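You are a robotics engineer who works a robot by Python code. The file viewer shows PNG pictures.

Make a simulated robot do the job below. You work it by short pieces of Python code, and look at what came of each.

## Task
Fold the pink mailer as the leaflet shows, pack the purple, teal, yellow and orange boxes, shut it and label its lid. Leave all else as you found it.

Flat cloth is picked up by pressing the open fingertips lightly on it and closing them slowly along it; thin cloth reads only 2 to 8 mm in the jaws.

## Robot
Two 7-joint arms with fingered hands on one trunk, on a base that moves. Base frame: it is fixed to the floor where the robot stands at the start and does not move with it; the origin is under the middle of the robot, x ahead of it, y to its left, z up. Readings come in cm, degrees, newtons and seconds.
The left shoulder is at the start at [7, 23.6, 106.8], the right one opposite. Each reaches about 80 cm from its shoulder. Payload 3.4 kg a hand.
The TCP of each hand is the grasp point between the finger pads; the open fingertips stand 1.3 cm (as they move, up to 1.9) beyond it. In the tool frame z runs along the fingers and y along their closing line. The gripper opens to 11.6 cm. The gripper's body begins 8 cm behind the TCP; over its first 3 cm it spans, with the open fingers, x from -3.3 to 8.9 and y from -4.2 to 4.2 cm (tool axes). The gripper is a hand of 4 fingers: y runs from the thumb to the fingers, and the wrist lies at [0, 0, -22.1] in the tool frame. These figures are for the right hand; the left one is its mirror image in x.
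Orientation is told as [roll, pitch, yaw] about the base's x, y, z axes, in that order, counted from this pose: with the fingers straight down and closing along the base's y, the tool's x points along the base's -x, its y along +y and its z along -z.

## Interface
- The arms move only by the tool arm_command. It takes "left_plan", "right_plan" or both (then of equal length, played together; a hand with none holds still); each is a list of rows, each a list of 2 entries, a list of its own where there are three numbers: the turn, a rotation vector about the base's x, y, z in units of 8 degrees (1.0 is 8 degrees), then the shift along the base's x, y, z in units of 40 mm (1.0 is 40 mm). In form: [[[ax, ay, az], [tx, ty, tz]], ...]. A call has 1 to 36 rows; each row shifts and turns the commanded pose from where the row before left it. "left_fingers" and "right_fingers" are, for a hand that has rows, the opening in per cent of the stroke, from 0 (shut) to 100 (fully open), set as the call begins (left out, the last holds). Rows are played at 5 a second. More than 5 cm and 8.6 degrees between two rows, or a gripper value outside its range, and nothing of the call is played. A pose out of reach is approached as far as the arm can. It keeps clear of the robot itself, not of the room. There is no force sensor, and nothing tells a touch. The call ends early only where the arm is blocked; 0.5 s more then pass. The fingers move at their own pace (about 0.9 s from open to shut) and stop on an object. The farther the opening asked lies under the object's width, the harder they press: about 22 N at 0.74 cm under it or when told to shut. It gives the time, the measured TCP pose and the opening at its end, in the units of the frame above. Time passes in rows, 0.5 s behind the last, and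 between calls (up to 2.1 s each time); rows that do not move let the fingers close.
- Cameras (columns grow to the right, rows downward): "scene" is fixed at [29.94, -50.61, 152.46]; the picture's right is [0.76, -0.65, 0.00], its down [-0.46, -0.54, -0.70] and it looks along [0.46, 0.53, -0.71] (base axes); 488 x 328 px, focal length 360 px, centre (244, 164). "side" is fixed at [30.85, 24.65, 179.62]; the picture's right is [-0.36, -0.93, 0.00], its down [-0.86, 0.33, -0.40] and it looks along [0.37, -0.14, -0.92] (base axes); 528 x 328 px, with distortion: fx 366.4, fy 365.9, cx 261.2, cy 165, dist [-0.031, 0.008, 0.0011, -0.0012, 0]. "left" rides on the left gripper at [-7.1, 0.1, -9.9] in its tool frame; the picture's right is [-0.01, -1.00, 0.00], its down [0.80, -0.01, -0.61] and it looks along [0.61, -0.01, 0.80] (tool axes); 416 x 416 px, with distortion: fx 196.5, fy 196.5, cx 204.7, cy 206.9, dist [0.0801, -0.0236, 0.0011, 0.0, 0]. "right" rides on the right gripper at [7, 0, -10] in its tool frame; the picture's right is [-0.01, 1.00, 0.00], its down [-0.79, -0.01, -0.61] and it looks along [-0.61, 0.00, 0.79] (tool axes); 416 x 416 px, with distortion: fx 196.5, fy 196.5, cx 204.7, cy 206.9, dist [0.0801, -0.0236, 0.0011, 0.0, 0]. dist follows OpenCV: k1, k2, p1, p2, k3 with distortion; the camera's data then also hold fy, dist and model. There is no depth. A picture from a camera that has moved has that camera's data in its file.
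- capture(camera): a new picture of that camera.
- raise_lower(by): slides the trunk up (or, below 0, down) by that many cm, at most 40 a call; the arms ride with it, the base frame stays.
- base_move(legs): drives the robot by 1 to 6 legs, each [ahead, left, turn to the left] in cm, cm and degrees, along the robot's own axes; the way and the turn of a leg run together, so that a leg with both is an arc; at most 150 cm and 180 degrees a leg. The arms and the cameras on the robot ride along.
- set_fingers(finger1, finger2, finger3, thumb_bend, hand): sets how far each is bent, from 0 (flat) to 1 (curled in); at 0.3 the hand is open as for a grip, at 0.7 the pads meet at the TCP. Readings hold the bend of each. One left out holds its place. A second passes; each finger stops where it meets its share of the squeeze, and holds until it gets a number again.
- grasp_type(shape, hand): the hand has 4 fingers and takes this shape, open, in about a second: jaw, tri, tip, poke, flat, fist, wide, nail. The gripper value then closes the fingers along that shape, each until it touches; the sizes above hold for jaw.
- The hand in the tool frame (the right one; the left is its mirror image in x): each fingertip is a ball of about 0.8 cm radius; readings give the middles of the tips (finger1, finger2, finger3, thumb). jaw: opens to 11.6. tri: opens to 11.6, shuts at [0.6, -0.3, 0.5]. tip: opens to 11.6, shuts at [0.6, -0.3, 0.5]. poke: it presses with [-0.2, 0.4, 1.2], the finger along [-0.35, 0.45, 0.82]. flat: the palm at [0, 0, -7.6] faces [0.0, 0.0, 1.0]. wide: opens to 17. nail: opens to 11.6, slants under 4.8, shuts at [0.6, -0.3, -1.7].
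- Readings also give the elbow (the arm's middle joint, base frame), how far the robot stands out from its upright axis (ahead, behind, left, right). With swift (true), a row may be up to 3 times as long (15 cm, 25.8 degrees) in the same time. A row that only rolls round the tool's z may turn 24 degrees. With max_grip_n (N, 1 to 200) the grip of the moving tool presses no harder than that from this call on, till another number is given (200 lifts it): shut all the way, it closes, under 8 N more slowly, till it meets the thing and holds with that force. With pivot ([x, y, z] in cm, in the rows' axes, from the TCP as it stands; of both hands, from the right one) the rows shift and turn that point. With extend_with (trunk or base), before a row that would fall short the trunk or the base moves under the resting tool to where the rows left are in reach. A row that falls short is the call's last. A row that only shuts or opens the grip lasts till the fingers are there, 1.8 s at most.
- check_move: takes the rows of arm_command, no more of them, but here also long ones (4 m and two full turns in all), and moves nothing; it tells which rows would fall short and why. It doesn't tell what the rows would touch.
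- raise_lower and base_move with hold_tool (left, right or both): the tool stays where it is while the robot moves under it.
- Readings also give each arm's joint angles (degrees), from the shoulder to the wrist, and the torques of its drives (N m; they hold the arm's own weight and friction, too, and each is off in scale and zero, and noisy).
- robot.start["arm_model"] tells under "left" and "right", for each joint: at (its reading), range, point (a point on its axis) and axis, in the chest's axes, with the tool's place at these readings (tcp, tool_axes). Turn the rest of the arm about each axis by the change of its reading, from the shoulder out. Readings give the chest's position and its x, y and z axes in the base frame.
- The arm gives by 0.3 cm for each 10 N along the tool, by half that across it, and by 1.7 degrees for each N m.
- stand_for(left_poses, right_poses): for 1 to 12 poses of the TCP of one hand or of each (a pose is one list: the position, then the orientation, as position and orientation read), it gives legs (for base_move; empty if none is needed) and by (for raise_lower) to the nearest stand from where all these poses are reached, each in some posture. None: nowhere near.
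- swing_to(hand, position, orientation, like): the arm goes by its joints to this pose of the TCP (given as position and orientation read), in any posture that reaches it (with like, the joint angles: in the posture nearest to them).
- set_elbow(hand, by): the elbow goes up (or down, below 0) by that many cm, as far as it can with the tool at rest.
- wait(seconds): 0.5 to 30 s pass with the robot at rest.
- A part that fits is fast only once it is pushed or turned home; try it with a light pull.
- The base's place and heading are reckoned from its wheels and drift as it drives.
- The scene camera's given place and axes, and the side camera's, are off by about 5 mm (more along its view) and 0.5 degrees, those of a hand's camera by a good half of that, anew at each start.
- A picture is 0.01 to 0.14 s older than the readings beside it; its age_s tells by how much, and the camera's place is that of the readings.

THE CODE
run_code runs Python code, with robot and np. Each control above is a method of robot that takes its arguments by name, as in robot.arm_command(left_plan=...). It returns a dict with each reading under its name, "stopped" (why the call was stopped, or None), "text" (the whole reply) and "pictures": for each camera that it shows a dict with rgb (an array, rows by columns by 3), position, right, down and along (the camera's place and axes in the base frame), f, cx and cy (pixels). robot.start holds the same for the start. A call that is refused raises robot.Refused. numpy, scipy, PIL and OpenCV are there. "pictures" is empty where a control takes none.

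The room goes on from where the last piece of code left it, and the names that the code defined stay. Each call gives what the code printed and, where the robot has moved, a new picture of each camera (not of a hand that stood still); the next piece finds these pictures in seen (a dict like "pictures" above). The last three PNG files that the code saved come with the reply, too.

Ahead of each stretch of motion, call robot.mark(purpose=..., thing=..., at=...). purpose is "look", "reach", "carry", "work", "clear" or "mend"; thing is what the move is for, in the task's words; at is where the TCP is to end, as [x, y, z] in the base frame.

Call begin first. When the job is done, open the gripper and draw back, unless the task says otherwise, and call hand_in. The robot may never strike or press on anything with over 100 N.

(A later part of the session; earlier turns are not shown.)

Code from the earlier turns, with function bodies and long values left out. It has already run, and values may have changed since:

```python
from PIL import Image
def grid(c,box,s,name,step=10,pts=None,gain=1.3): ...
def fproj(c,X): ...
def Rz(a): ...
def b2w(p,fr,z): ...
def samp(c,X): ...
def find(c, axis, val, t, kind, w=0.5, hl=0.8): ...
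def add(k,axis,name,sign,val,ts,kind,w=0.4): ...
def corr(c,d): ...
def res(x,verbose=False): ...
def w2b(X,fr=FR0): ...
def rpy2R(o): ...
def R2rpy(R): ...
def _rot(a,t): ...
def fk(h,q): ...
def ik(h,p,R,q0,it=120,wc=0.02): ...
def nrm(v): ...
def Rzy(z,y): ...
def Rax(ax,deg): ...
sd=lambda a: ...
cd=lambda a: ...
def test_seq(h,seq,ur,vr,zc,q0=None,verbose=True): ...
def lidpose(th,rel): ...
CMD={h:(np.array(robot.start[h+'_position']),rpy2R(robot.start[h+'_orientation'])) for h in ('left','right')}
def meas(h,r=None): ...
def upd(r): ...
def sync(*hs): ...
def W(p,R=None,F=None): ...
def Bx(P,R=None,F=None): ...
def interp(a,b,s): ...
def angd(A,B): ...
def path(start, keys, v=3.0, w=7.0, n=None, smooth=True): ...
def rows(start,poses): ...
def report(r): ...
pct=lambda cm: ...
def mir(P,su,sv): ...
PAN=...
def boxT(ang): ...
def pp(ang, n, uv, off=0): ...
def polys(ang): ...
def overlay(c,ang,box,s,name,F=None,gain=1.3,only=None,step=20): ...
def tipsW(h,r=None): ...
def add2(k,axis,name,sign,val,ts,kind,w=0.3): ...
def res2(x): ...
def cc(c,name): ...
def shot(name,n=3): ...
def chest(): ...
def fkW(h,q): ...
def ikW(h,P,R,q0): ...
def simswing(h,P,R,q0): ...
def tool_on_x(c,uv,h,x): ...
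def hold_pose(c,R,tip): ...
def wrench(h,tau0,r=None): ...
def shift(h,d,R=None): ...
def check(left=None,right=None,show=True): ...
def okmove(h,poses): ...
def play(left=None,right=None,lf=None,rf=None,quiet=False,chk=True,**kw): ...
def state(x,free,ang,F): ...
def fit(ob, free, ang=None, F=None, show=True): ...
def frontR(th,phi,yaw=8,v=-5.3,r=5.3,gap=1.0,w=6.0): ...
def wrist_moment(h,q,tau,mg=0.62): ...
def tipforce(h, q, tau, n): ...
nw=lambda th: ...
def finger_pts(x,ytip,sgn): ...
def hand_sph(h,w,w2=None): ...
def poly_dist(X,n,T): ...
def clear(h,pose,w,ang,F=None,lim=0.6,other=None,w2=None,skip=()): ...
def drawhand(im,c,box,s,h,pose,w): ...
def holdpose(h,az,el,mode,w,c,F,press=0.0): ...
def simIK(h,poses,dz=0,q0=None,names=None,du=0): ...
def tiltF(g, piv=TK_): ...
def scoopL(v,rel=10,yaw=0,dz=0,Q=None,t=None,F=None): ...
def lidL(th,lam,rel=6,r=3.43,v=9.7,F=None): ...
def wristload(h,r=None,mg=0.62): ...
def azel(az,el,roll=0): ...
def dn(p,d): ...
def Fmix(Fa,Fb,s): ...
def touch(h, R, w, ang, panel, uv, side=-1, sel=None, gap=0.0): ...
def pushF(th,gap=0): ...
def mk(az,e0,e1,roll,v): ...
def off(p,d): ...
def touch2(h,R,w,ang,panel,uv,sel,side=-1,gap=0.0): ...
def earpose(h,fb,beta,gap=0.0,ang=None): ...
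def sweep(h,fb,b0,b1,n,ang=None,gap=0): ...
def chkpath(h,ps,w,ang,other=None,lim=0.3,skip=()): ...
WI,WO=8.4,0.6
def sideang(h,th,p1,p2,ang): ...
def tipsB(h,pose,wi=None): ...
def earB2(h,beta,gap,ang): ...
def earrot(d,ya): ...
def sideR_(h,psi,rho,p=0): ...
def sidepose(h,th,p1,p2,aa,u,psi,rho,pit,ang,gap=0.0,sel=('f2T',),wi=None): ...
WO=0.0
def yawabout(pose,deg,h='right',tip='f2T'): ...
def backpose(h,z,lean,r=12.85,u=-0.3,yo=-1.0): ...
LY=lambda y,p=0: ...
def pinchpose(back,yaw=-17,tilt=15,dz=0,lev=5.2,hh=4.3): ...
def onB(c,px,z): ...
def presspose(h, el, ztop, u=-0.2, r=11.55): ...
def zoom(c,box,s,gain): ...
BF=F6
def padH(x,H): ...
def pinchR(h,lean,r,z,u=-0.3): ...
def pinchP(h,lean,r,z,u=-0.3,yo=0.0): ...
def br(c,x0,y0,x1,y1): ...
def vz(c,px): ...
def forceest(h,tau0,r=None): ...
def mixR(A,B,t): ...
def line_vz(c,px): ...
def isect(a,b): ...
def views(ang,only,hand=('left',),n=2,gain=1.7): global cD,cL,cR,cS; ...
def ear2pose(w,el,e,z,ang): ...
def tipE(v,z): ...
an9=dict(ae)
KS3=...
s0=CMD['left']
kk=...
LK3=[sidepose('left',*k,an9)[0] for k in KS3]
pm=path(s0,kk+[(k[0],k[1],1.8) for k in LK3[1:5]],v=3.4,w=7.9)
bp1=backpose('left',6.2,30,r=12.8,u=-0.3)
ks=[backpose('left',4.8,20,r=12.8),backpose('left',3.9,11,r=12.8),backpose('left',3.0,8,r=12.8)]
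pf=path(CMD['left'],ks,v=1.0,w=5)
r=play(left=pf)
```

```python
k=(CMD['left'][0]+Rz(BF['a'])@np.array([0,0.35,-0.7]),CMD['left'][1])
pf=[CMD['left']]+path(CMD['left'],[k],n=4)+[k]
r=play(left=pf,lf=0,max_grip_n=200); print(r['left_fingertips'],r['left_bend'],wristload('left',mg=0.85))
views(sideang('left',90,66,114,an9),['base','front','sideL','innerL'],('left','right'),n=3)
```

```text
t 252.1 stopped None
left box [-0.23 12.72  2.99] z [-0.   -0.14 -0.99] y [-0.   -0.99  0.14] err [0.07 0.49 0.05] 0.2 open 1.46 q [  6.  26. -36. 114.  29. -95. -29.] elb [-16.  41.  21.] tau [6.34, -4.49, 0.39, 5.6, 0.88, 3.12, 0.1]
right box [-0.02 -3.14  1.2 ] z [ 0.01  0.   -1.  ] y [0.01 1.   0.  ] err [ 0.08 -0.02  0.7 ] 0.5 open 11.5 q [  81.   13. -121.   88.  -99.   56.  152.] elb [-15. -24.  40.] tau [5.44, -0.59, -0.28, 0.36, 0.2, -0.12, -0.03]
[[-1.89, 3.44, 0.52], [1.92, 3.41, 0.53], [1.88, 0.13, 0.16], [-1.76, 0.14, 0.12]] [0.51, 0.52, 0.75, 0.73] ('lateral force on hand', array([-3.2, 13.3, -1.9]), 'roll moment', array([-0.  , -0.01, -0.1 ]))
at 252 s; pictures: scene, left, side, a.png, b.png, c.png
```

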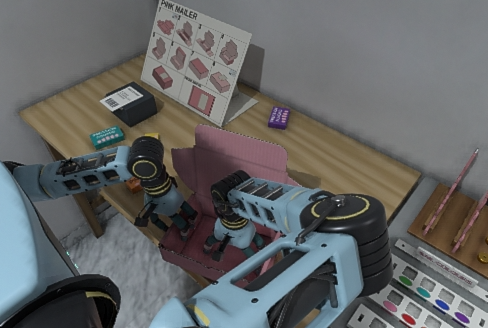

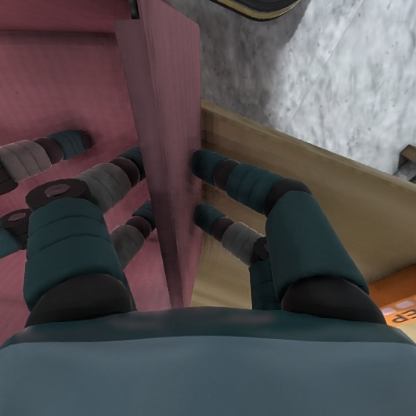

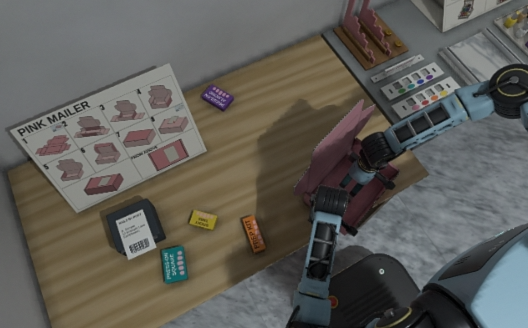

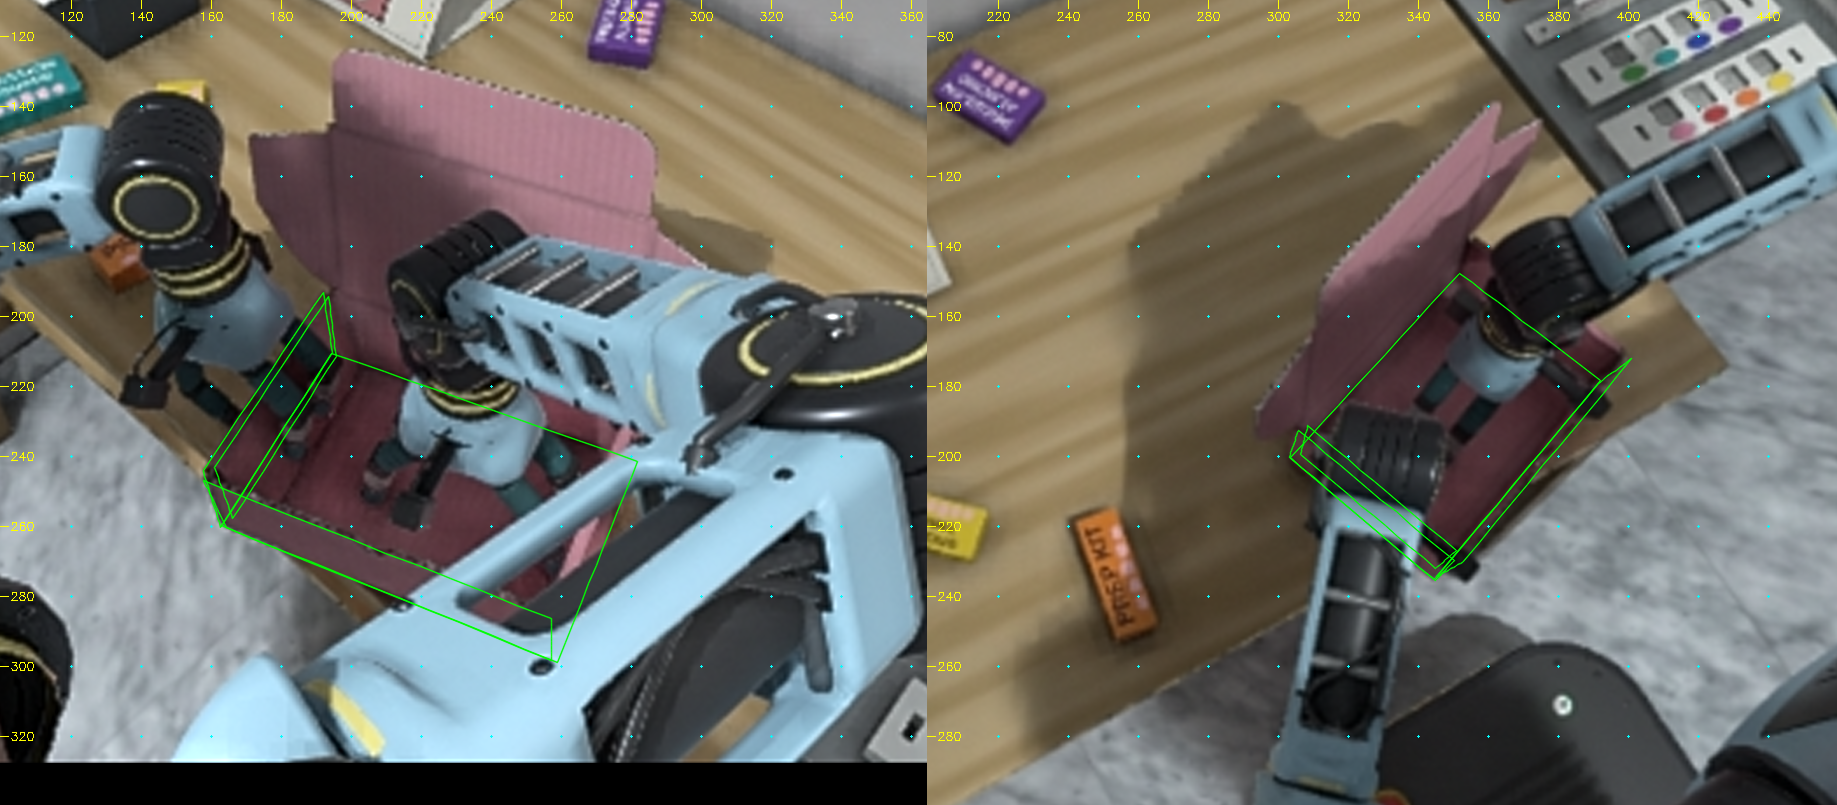

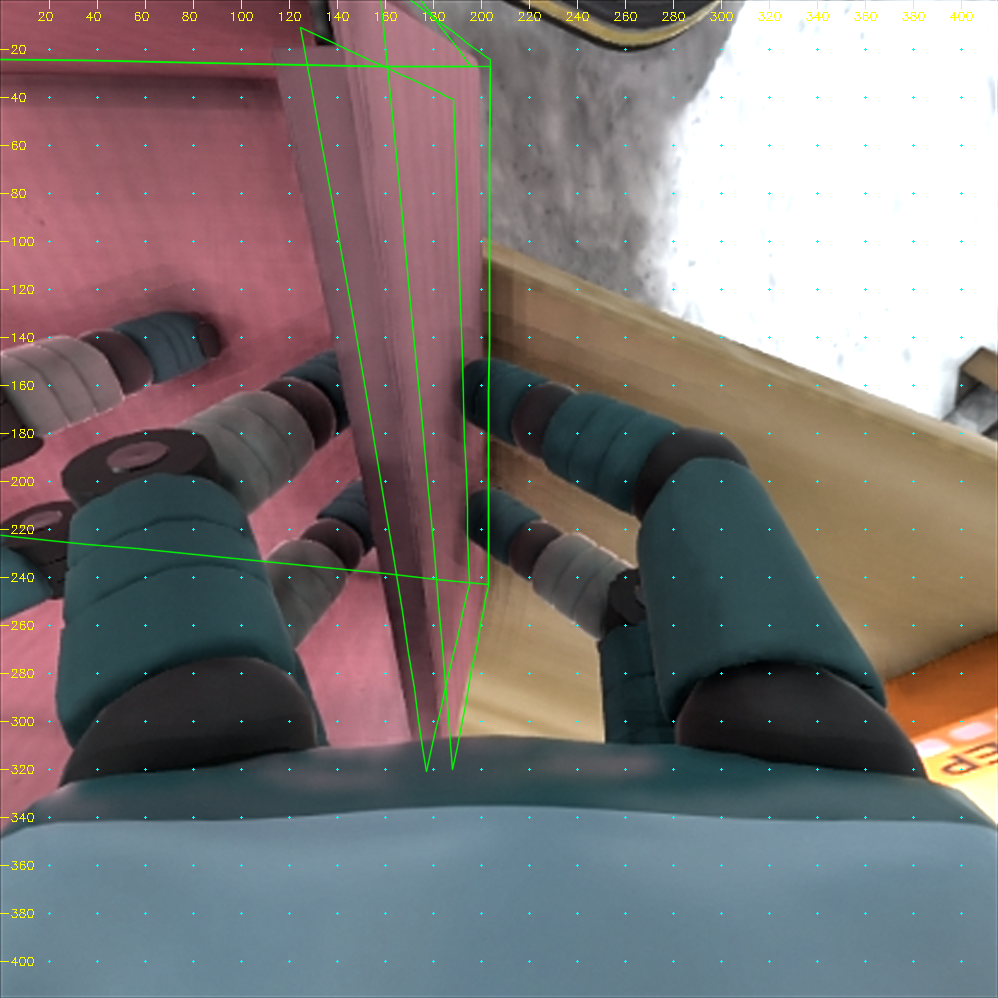

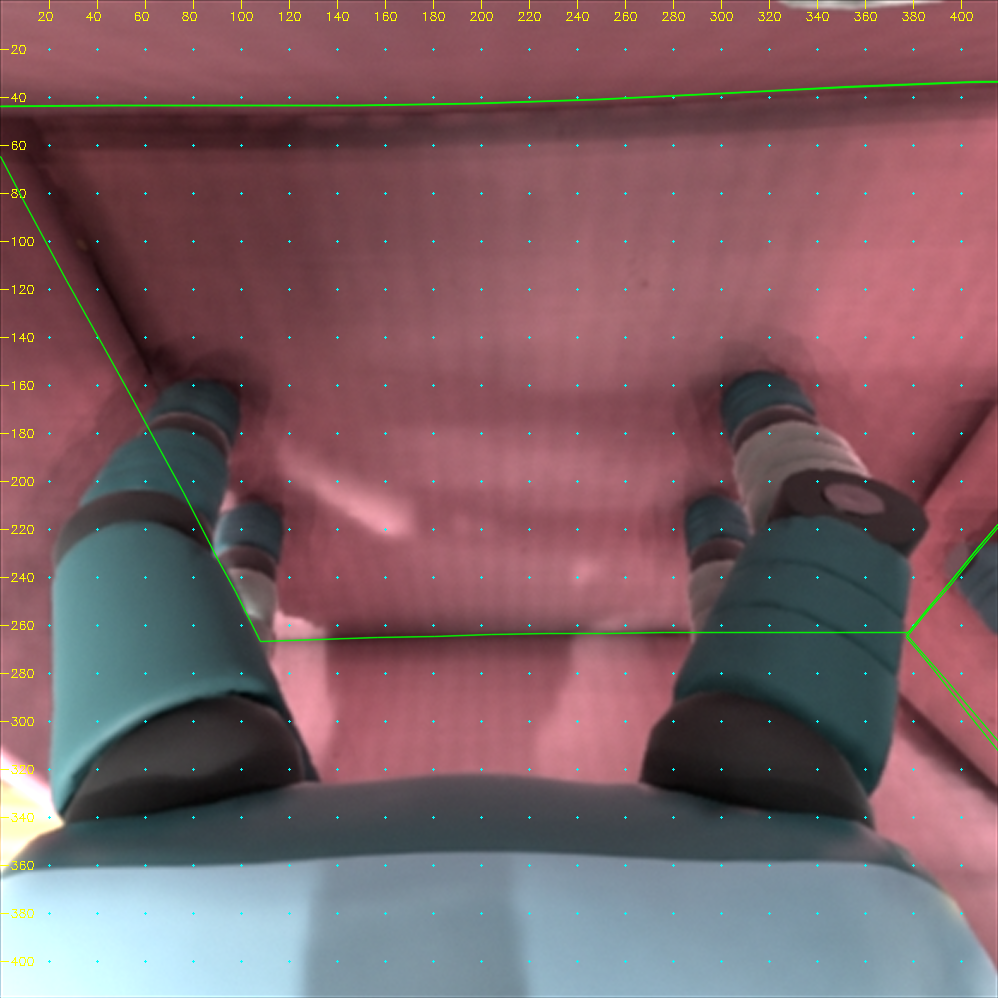

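```python
r=robot.capture(camera='left'); print(r['text'][:900])
cL=shot('left',2); cR=shot('right',2)
Image.fromarray(np.hstack([grid(cL,(0,0,416,416),2,None,step=0,gain=1.8),grid(cR,(0,0,416,416),2,None,step=0,gain=1.8)])).save('a.png')
kp=presspose('right',36,7.9,u=-0.1,r=11.3); s0=CMD['right']; print(Bx(kp[0]))
kk=[(W(np.array([-0.4,-3.0,8.6])),mixR(s0[1],kp[1],0.25)),(W(np.array([-0.6,0,10.5])),mixR(s0[1],kp[1],0.65)),(W(np.array([-0.1,5.5,8.8])),kp[1])]
simIK('right',kk+[kp]); print(okmove('right',path(s0,kk,v=3,w=7.9)))
```

```text
taken
[-0.1   9.78  7.46]
right 0 err 0.0 0.0 q [ 63.  25. -85.  89. -99.  81. 155.] elb [-14. -32.  35.] wr [ 2. -6. 30.]
right 1 err 0.0 0.0 q [  93.   21. -129.   86.  -34.   47.  156.] elb [-11. -31.  46.] wr [  4. -11.  28.]
right 2 err 0.0 0.0 q [  88.   19. -134.   86.    3.   32.  151.] elb [-11. -30.  43.] wr [  0. -11.  22.]
right 3 err 0.0 0.0 q [  86.   12. -135.   83.    9.   29.  148.] elb [-10. -27.  42.] wr [-1. -7. 20.]
ok
at 252 s; pictures: scene, side, a.png
```

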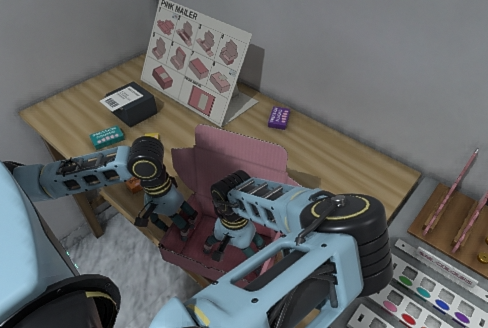

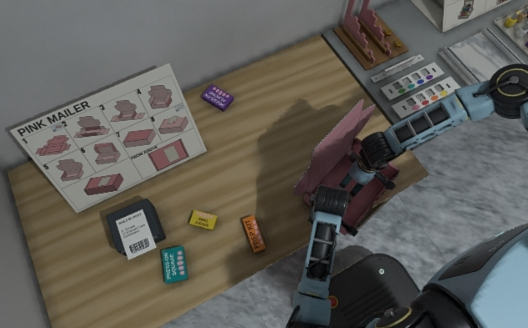

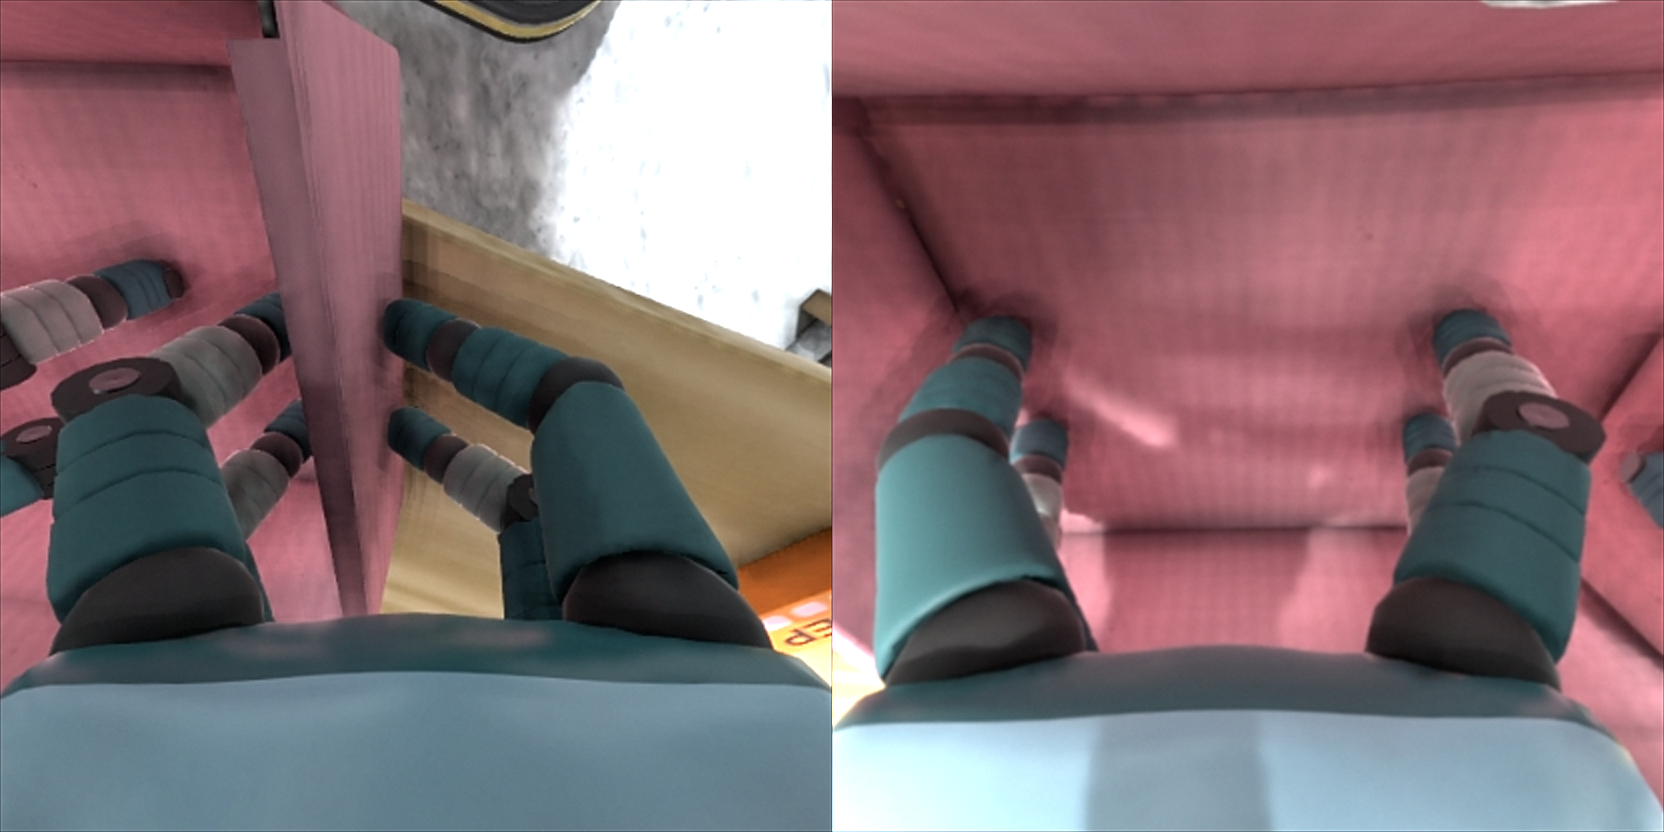

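```python
an10=sideang('left',90,66,114,an9); an10.update(earFL=90,earBL=90)
kL=(CMD['left'][0]+Rz(BF['a'])@np.array([0,0.6,-0.3]),CMD['left'][1]); Lm=(kL[0]+Rz(BF['a'])@np.array([0,-1.2,0]),kL[1])
kk=[(W(np.array([-0.3,-3.2,5.5])),mixR(s0[1],kp[1],0.22)),(W(np.array([-0.4,-1.5,8.6])),mixR(s0[1],kp[1],0.6)),(W(np.array([-0.1,4.0,8.8])),kp[1])]
pr=path(s0,kk,v=3,w=7.9); print(len(pr),okmove('right',pr))
chkpath('right',pr[1:],9.2,an10,other=(Lm,0.9),lim=0.5)
```

```text
13 ok
at 252 s; pictures: scene, side
```

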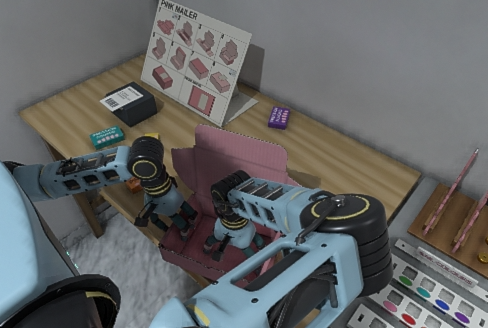

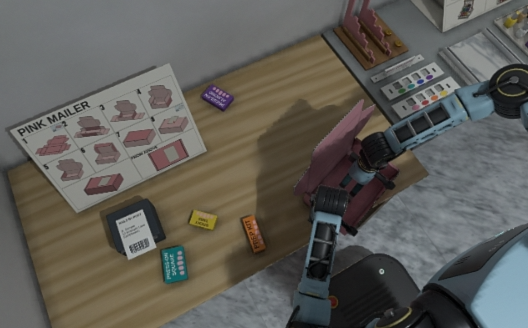

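```python
robot.mark(purpose='reach',thing='top of the left double wall of the pink mailer',at=[float(x) for x in pr[-1][0]])
r=play(left=path(CMD['left'],[kL],n=3),right=pr,lf=0,rf=pct(9.2)); print(r['left_fingertips'],r['left_bend'],wristload('left',mg=0.85))
views(an10,['base','front','sideL','innerL','innerR'],('left','right'),n=4,gain=2.0)
```

```text
t 255.9 stopped None
left box [-0.23 12.75  2.96] z [-0.   -0.14 -0.99] y [-0.   -0.99  0.14] err [ 0.07 -0.08  0.32] 0.3 open 0.32 q [  5.  27. -35. 115.  29. -94. -29.] elb [-16.  41.  21.] tau [4.15, 0.18, 0.41, 3.96, 0.39, 0.27, 0.0]
right box [0.01 3.62 8.85] z [-0.    0.81 -0.59] y [ 1.    0.   -0.01] err [ 0.11 -0.38  0.05] 0.3 open 9.17 q [  76.   30. -115.   87.  -32.   37.  173.] elb [-20. -30.  39.] tau [16.08, -0.66, 8.27, 0.88, 0.38, 0.14, -0.01]
[[-1.92, 2.72, 0.25], [1.85, 2.67, 0.29], [1.86, 0.74, 0.06], [-1.8, 0.69, 0.07]] [0.57, 0.57, 0.77, 0.7] ('lateral force on hand', array([ 0.9,  1.3, -0.2]), 'roll moment', array([ 0., -0., -0.]))
at 256 s; pictures: scene, right, left, side, a.png, b.png, c.png
```

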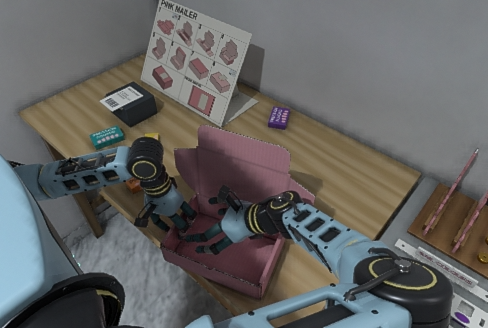

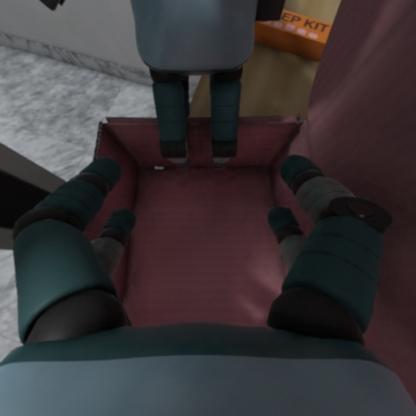

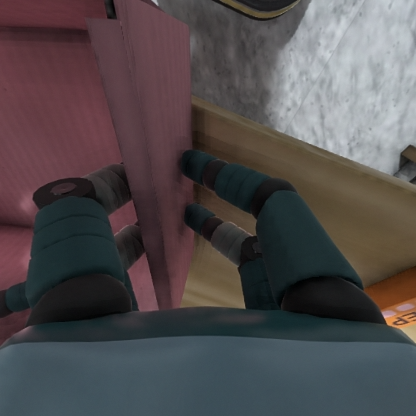

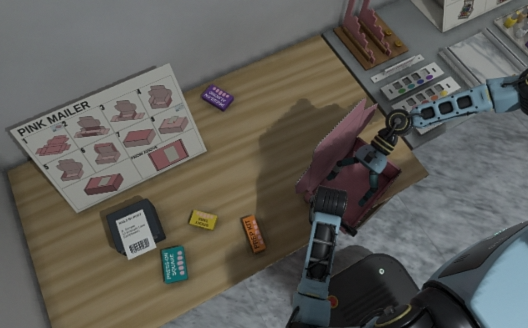

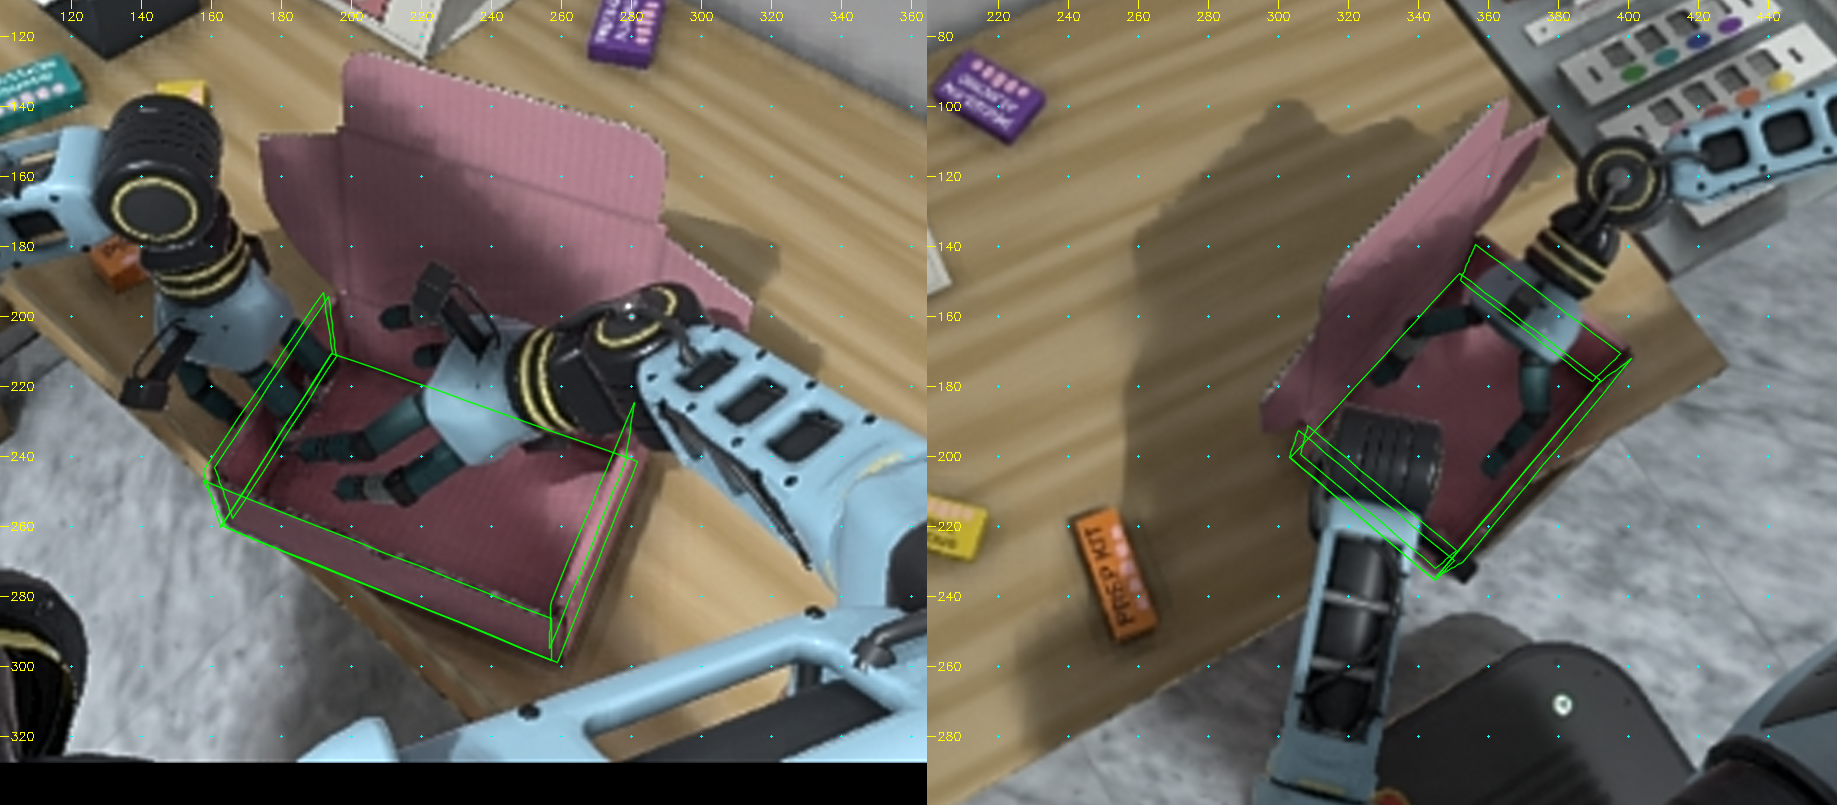

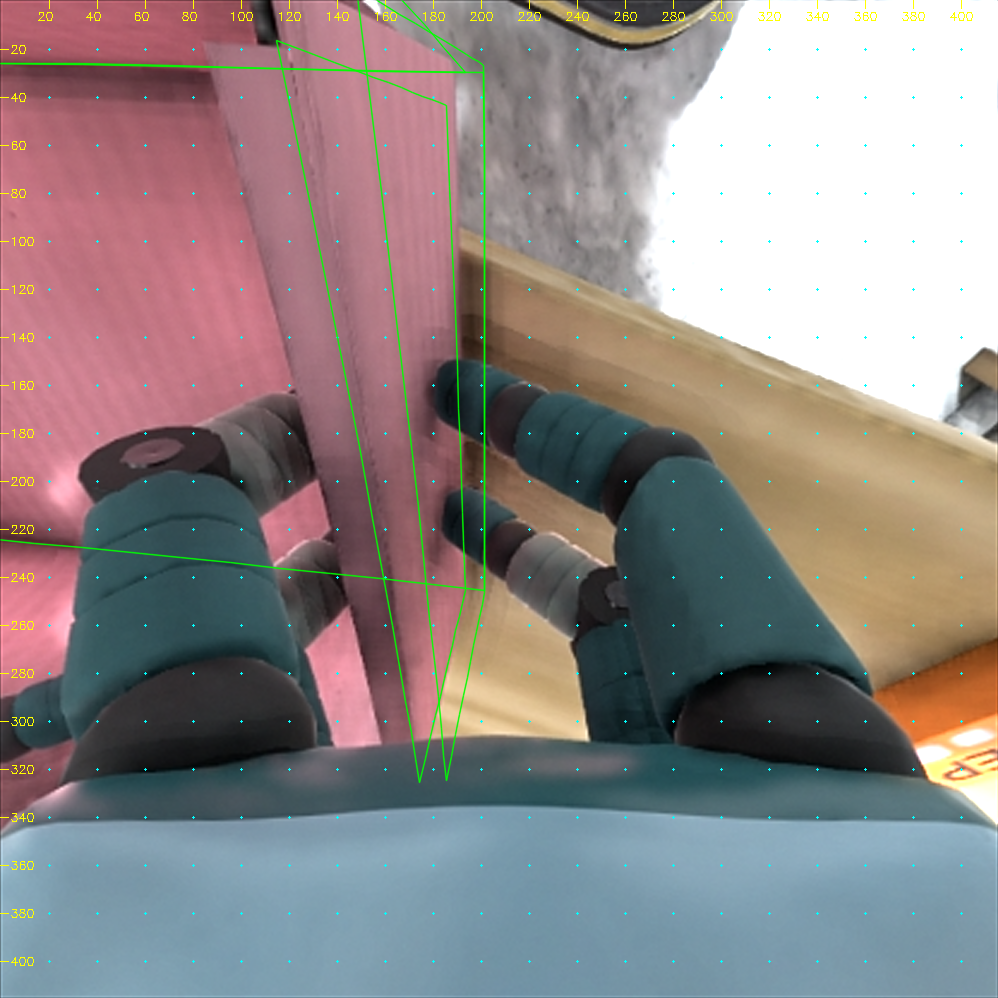

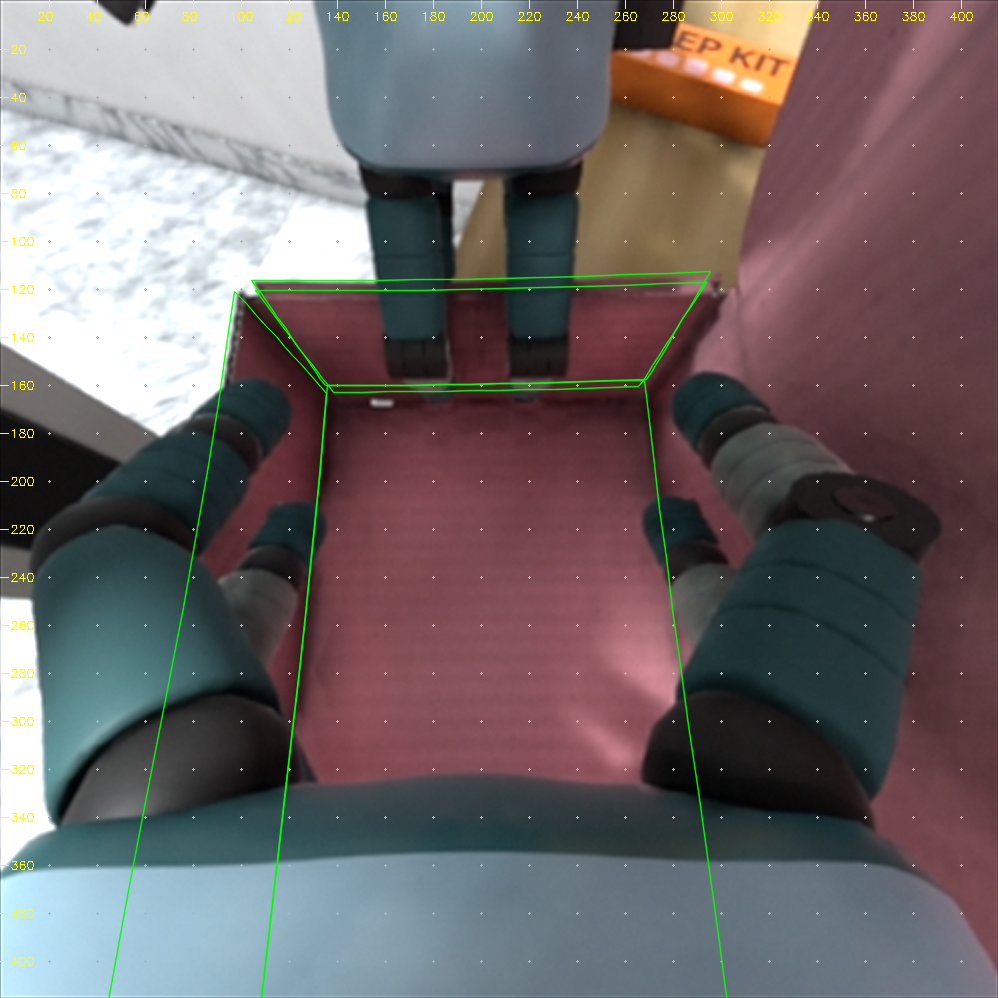

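```python
a=grid(cR,(90,105,320,180),6,None,step=10,gain=3.0); b=grid(cL,(70,0,185,60),12,None,step=10,gain=2.6)
Image.fromarray(np.vstack([a,b])).save('a.png')
print(Bx(cR['position']).round(2),Bx(cL['position']).round(2))
```

```text
[ 0.36 -0.02 20.62] [-6.95 13.94 12.75]
at 256 s; pictures: a.png
```

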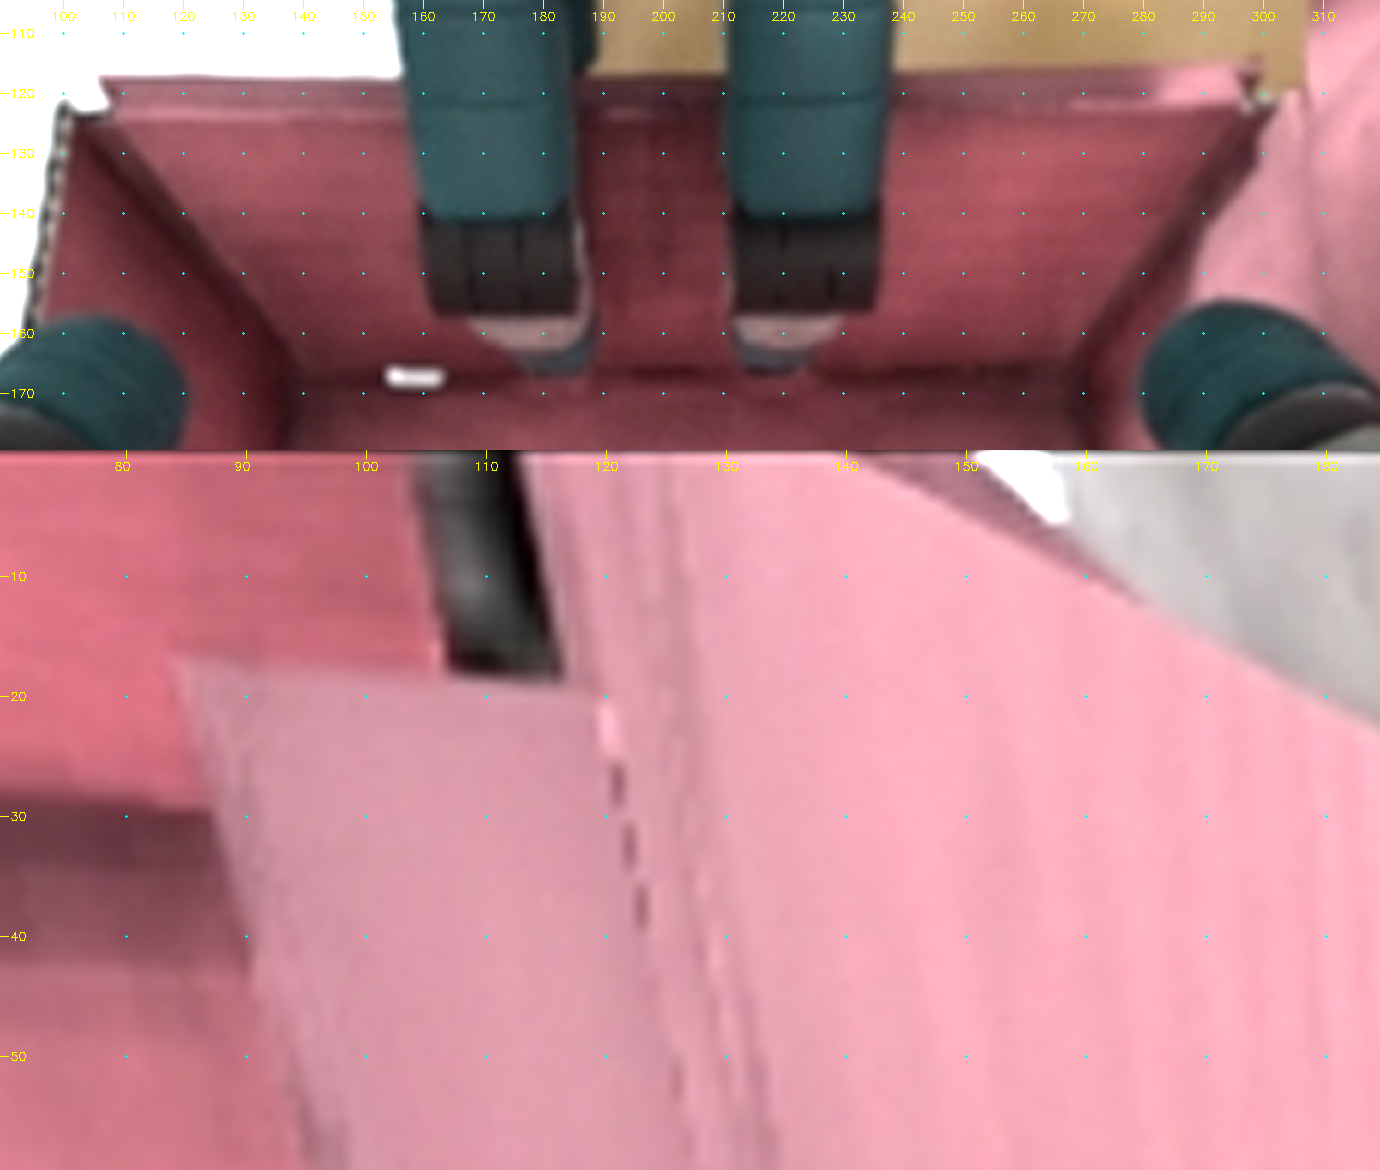

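```python
for x,y0,y1 in [(130,117.2,124.3),(200,116.9,123.9),(270,115.9,122.8)]:
    A=onB(cR,(x,y0),7.1)[0]; B=onB(cR,(x,y1),7.1)[0]; d=vz(cR,(x,y1))[1]; print(A.round(2),B.round(2),'width',(A[1]-B[1]).round(2),'slope',(d[1]/d[2]).round(2))
A=onB(cL,(116.5,18.5),7.0)[0]; B=onB(cL,(84,16.5),7.0)[0]; d=vz(cL,(84,16.5))[1]; print(A.round(2),B.round(2),(A[1]-B[1]).round(3),(d[1]/d[2]).round(2))
print('crease2',isect(line_vz(cR,(130,123.3)),line_vz(cL,(89,16.7))).round(2),'crease1',isect(line_vz(cR,(130,118)),line_vz(cL,(122,19))).round(2))
for px in [(137,167.5),(269,165.5),(158,168.6),(158,166.2)]: print(px,onB(cR,px,0.11).round(2))
print(wristload('right'))
```

```text
[-5.68 11.71  7.1 ] [-5.63 11.04  7.1 ] width 0.67 slope -0.82
[ 0.01 11.67  7.1 ] [ 0.   11.01  7.1 ] width 0.67 slope -0.82
[ 5.67 11.57  7.1 ] [ 5.61 10.92  7.1 ] width 0.65 slope -0.81
[-7.44 11.16  7.  ] [-7.46 10.42  7.  ] 0.744 0.61
crease2 [10.82  7.48] crease1 [11.44  7.33]
(137, 167.5) [[-7.47 10.93  0.11]]
(269, 165.5) [[ 7.66 10.88  0.11]]
(158, 168.6) [[-5.07 10.77  0.11]]
(158, 166.2) [[-5.09 11.07  0.11]]
('lateral force on hand', array([ 0.3, -0.4, -0.6]), 'roll moment', array([-0.  ,  0.01, -0.01]))
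at 256 s; pictures: none, as the robot has not moved
```

```python
def pressR(ztop,r,u=0.0,yaw=-0.6):
    p_,R_=Bx(*presspose('right',36,ztop,u=u,r=r)); return W(p_,Rz(yaw)@R_)
ka=pressR(7.75,11.2); pr=path(CMD['right'],[ka],n=3)
Lm=meas('left'); Lm=(Lm[0]+Rz(BF['a'])@np.array([0,-1.7,0]),Lm[1])
print(clear('right',ka,9.2,an10,lim=0.5,other=(Lm,0.9),skip=('spineL','innerL','sideL','earFL','earBL')),okmove('right',pr+[pressR(5.65,11.2)]))
r=play(right=pr)
cR=shot('right',4); cL=shot('left',2)
grid(cR,(90,130,320,230),6,'a.png',step=10,gain=3.0); grid(cL,(0,0,300,300),3.3,'b.png',step=20,gain=2.0)
for y in range(162,182,2): print(y,onB(cR,(200,y),7.15).round(2))
p,R_=Bx(*meas('right')); print('ball',(p+R_@np.array([1.9,0,0.5])).round(2))
```

```text
{'hand': ('thd', 'f1p', 1.5)} ok
t 257.0 stopped None
left box [-0.23 12.74  2.96] z [ 0.   -0.14 -0.99] y [-0.   -0.99  0.14] err [ 0.07 -0.09  0.32] 0.4 open 0.32 q [  5.  27. -35. 115.  29. -94. -29.] elb [-16.  41.  21.] tau [3.89, 1.27, 0.78, 3.63, 0.38, 0.19, 0.05]
right box [0.06 9.52 7.27] z [ 0.01  0.81 -0.59] y [ 1.   -0.01 -0.01] err [ 0.06 -0.16 -0.04] 0.5 open 9.17 q [  75.   20. -118.   85.  -28.   29.  174.] elb [-17. -27.  38.] tau [17.23, -0.68, 7.64, 1.14, 0.35, 0.08, 0.04]
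162 [[-0.   12.21  7.15]]
164 [[-0.01 12.06  7.15]]
166 [[-0.01 11.91  7.15]]
168 [[-0.01 11.76  7.15]]
170 [[-0.02 11.62  7.15]]
172 [[-0.02 11.47  7.15]]
174 [[-0.02 11.33  7.15]]
176 [[-0.02 11.19  7.15]]
178 [[-0.03 11.04  7.15]]
180 [[-0.03 10.9   7.15]]
ball [ 0.09 11.04  8.51]
at 257 s; pictures: scene, right, side, a.png, b.png
```

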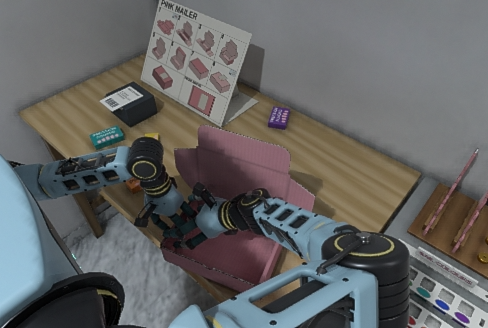

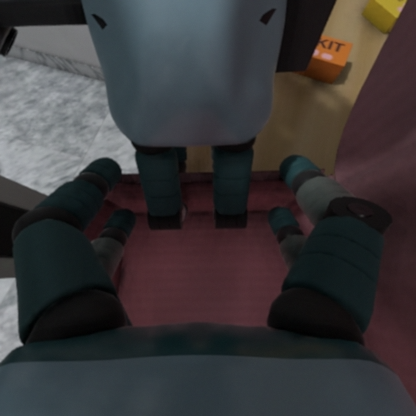

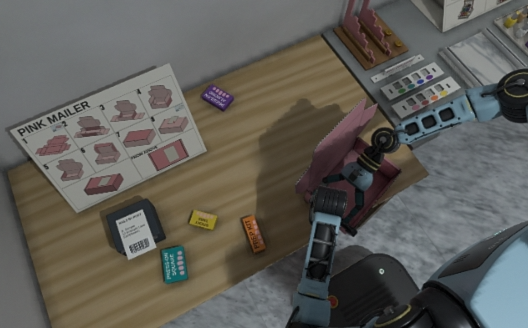

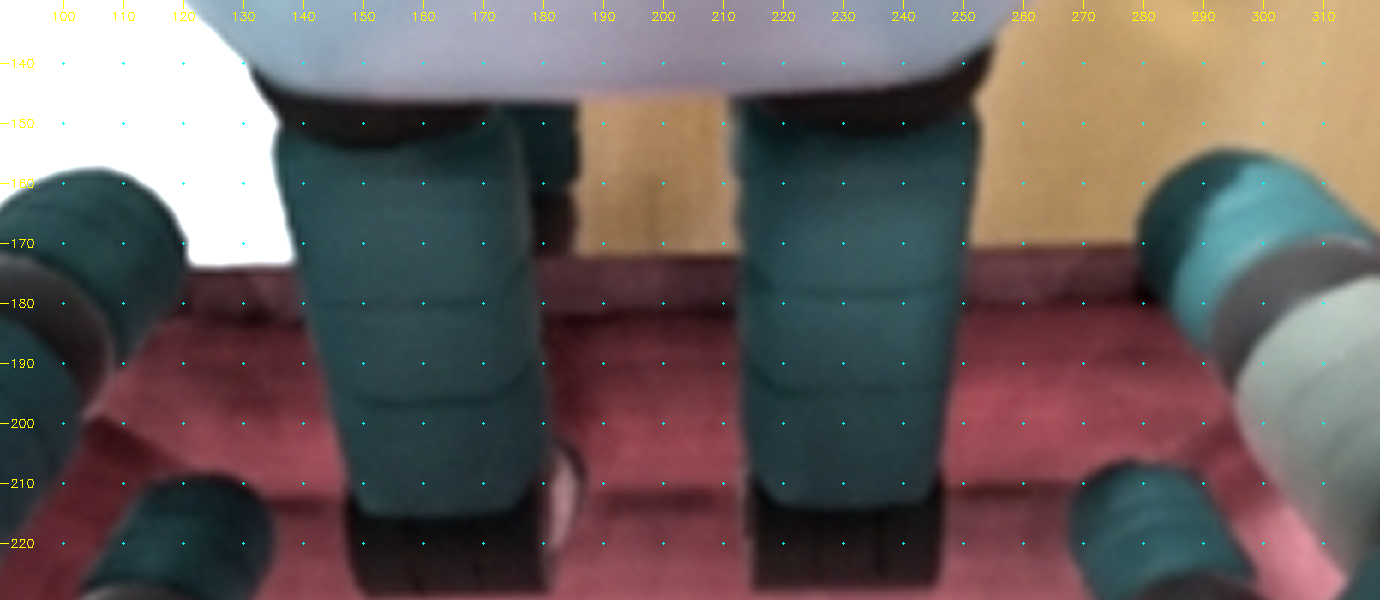

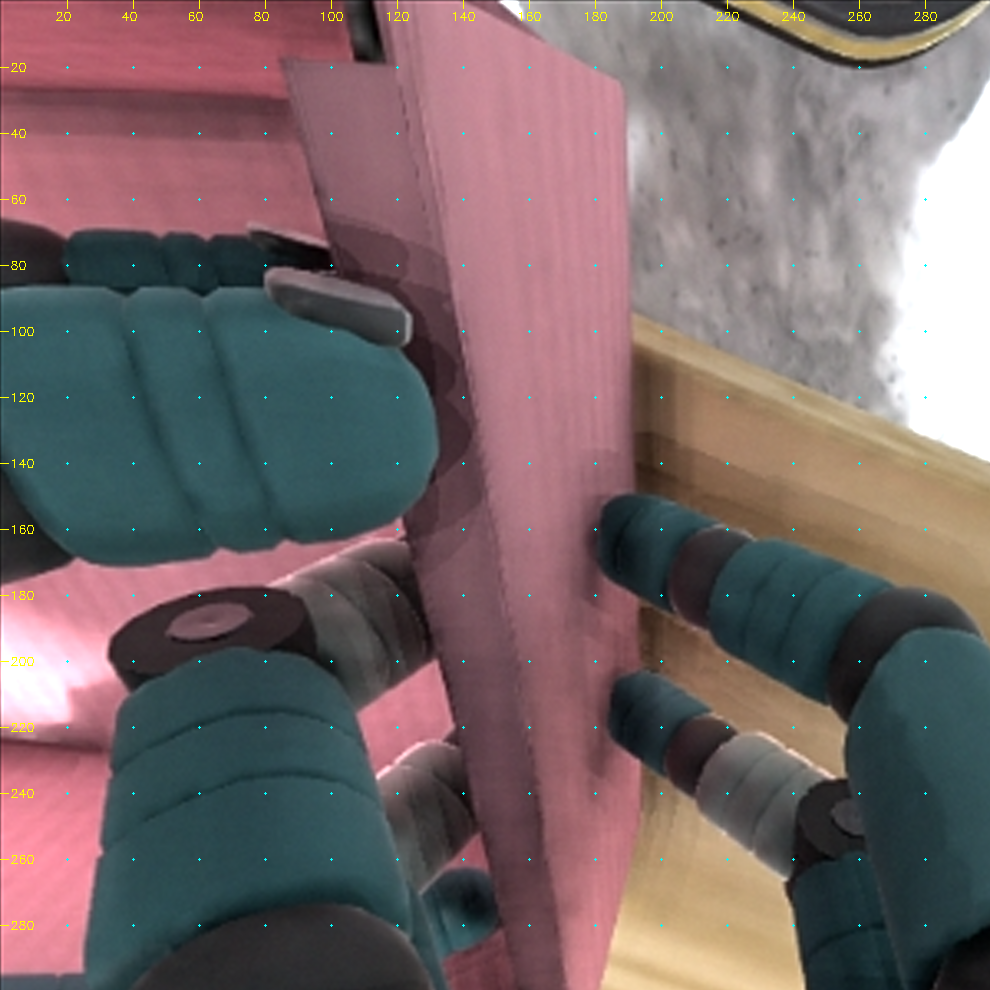

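```python
k1=pressR(7.3,10.98); kb=pressR(5.65,10.98)
pr=[k1]+path(k1,[kb],n=4)+[kb]
robot.mark(purpose='work',thing='top of the left double wall of the pink mailer: press the tabs home',at=[float(x) for x in kb[0]])
r=play(right=pr,left=[CMD['left']],max_grip_n=11); print(r['left_fingertips'],r['left_bend'])
cRa=shot('right',4)
b1,b2=r['left_bend'][:2]
r=robot.set_fingers(finger1=round(b1-0.035,3),finger2=round(b2-0.035,3),hand='left'); upd(r); report(r); print(r['left_fingertips'],r['left_bend'])
cRb=shot('right',4); cL=shot('left',2)
Image.fromarray(np.vstack([grid(c,(90,150,320,230),6,None,step=10,gain=3.0) for c in (cRa,cRb)])).save('a.png'); grid(cL,(0,0,300,300),3.3,'b.png',step=20,gain=2.0)
p,R_=Bx(*meas('right')); print('ball',(p+R_@np.array([1.9,0,0.45])).round(2))
```

```text
t 258.8 stopped None
left box [-0.26 12.8   2.75] z [ 0.   -0.14 -0.99] y [-0.   -0.99  0.14] err [ 0.04 -0.03  0.11] 0.3 open 0.41 q [  5.  27. -35. 114.  29. -95. -29.] elb [-16.  42.  21.] tau [4.11, -1.84, -0.15, 5.17, 1.15, 0.08, 0.02]
right box [0.01 9.01 6.59] z [ 0.01  0.83 -0.56] y [ 1.   -0.    0.02] err [ 0.01 -0.45  1.38] 2.1 open 9.12 q [  75.   20. -121.   82.  -18.   30.  164.] elb [-17. -26.  38.] tau [-1.25, 5.31, -15.08, -3.18, -2.23, -1.34, 0.37]
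[[-1.92, 2.76, 0.31], [1.87, 2.82, 0.31], [1.85, 0.71, 0.1], [-1.85, 0.6, 0.18]] [0.56, 0.56, 0.77, 0.7]
t 260.5 stopped None
left box [-0.32 12.75  2.72] z [-0.   -0.14 -0.99] y [-0.01 -0.99  0.14] err [-0.02 -0.08  0.08] 0.4 open 1.41 q [  5.  27. -35. 114.  30. -94. -29.] elb [-16.  42.  21.] tau [5.45, -1.09, 1.03, 5.4, 0.71, 0.45, 0.13]
right box [0.01 9.04 6.64] z [ 0.02  0.83 -0.56] y [ 1.   -0.02  0.  ] err [ 0.01 -0.41  1.43] 1.9 open 9.14 q [  75.   20. -121.   83.  -18.   29.  164.] elb [-17. -27.  37.] tau [0.38, 4.21, -15.97, -3.28, -2.77, -1.37, -0.06]
[[-1.85, 3.46, 0.37], [1.89, 3.35, 0.21], [1.88, 0.62, 0.16], [-1.86, 0.64, 0.15]] [0.52, 0.52, 0.77, 0.7]
ball [ 0.04 10.48  7.96]
at 261 s; pictures: scene, right, left, side, a.png, b.png
```

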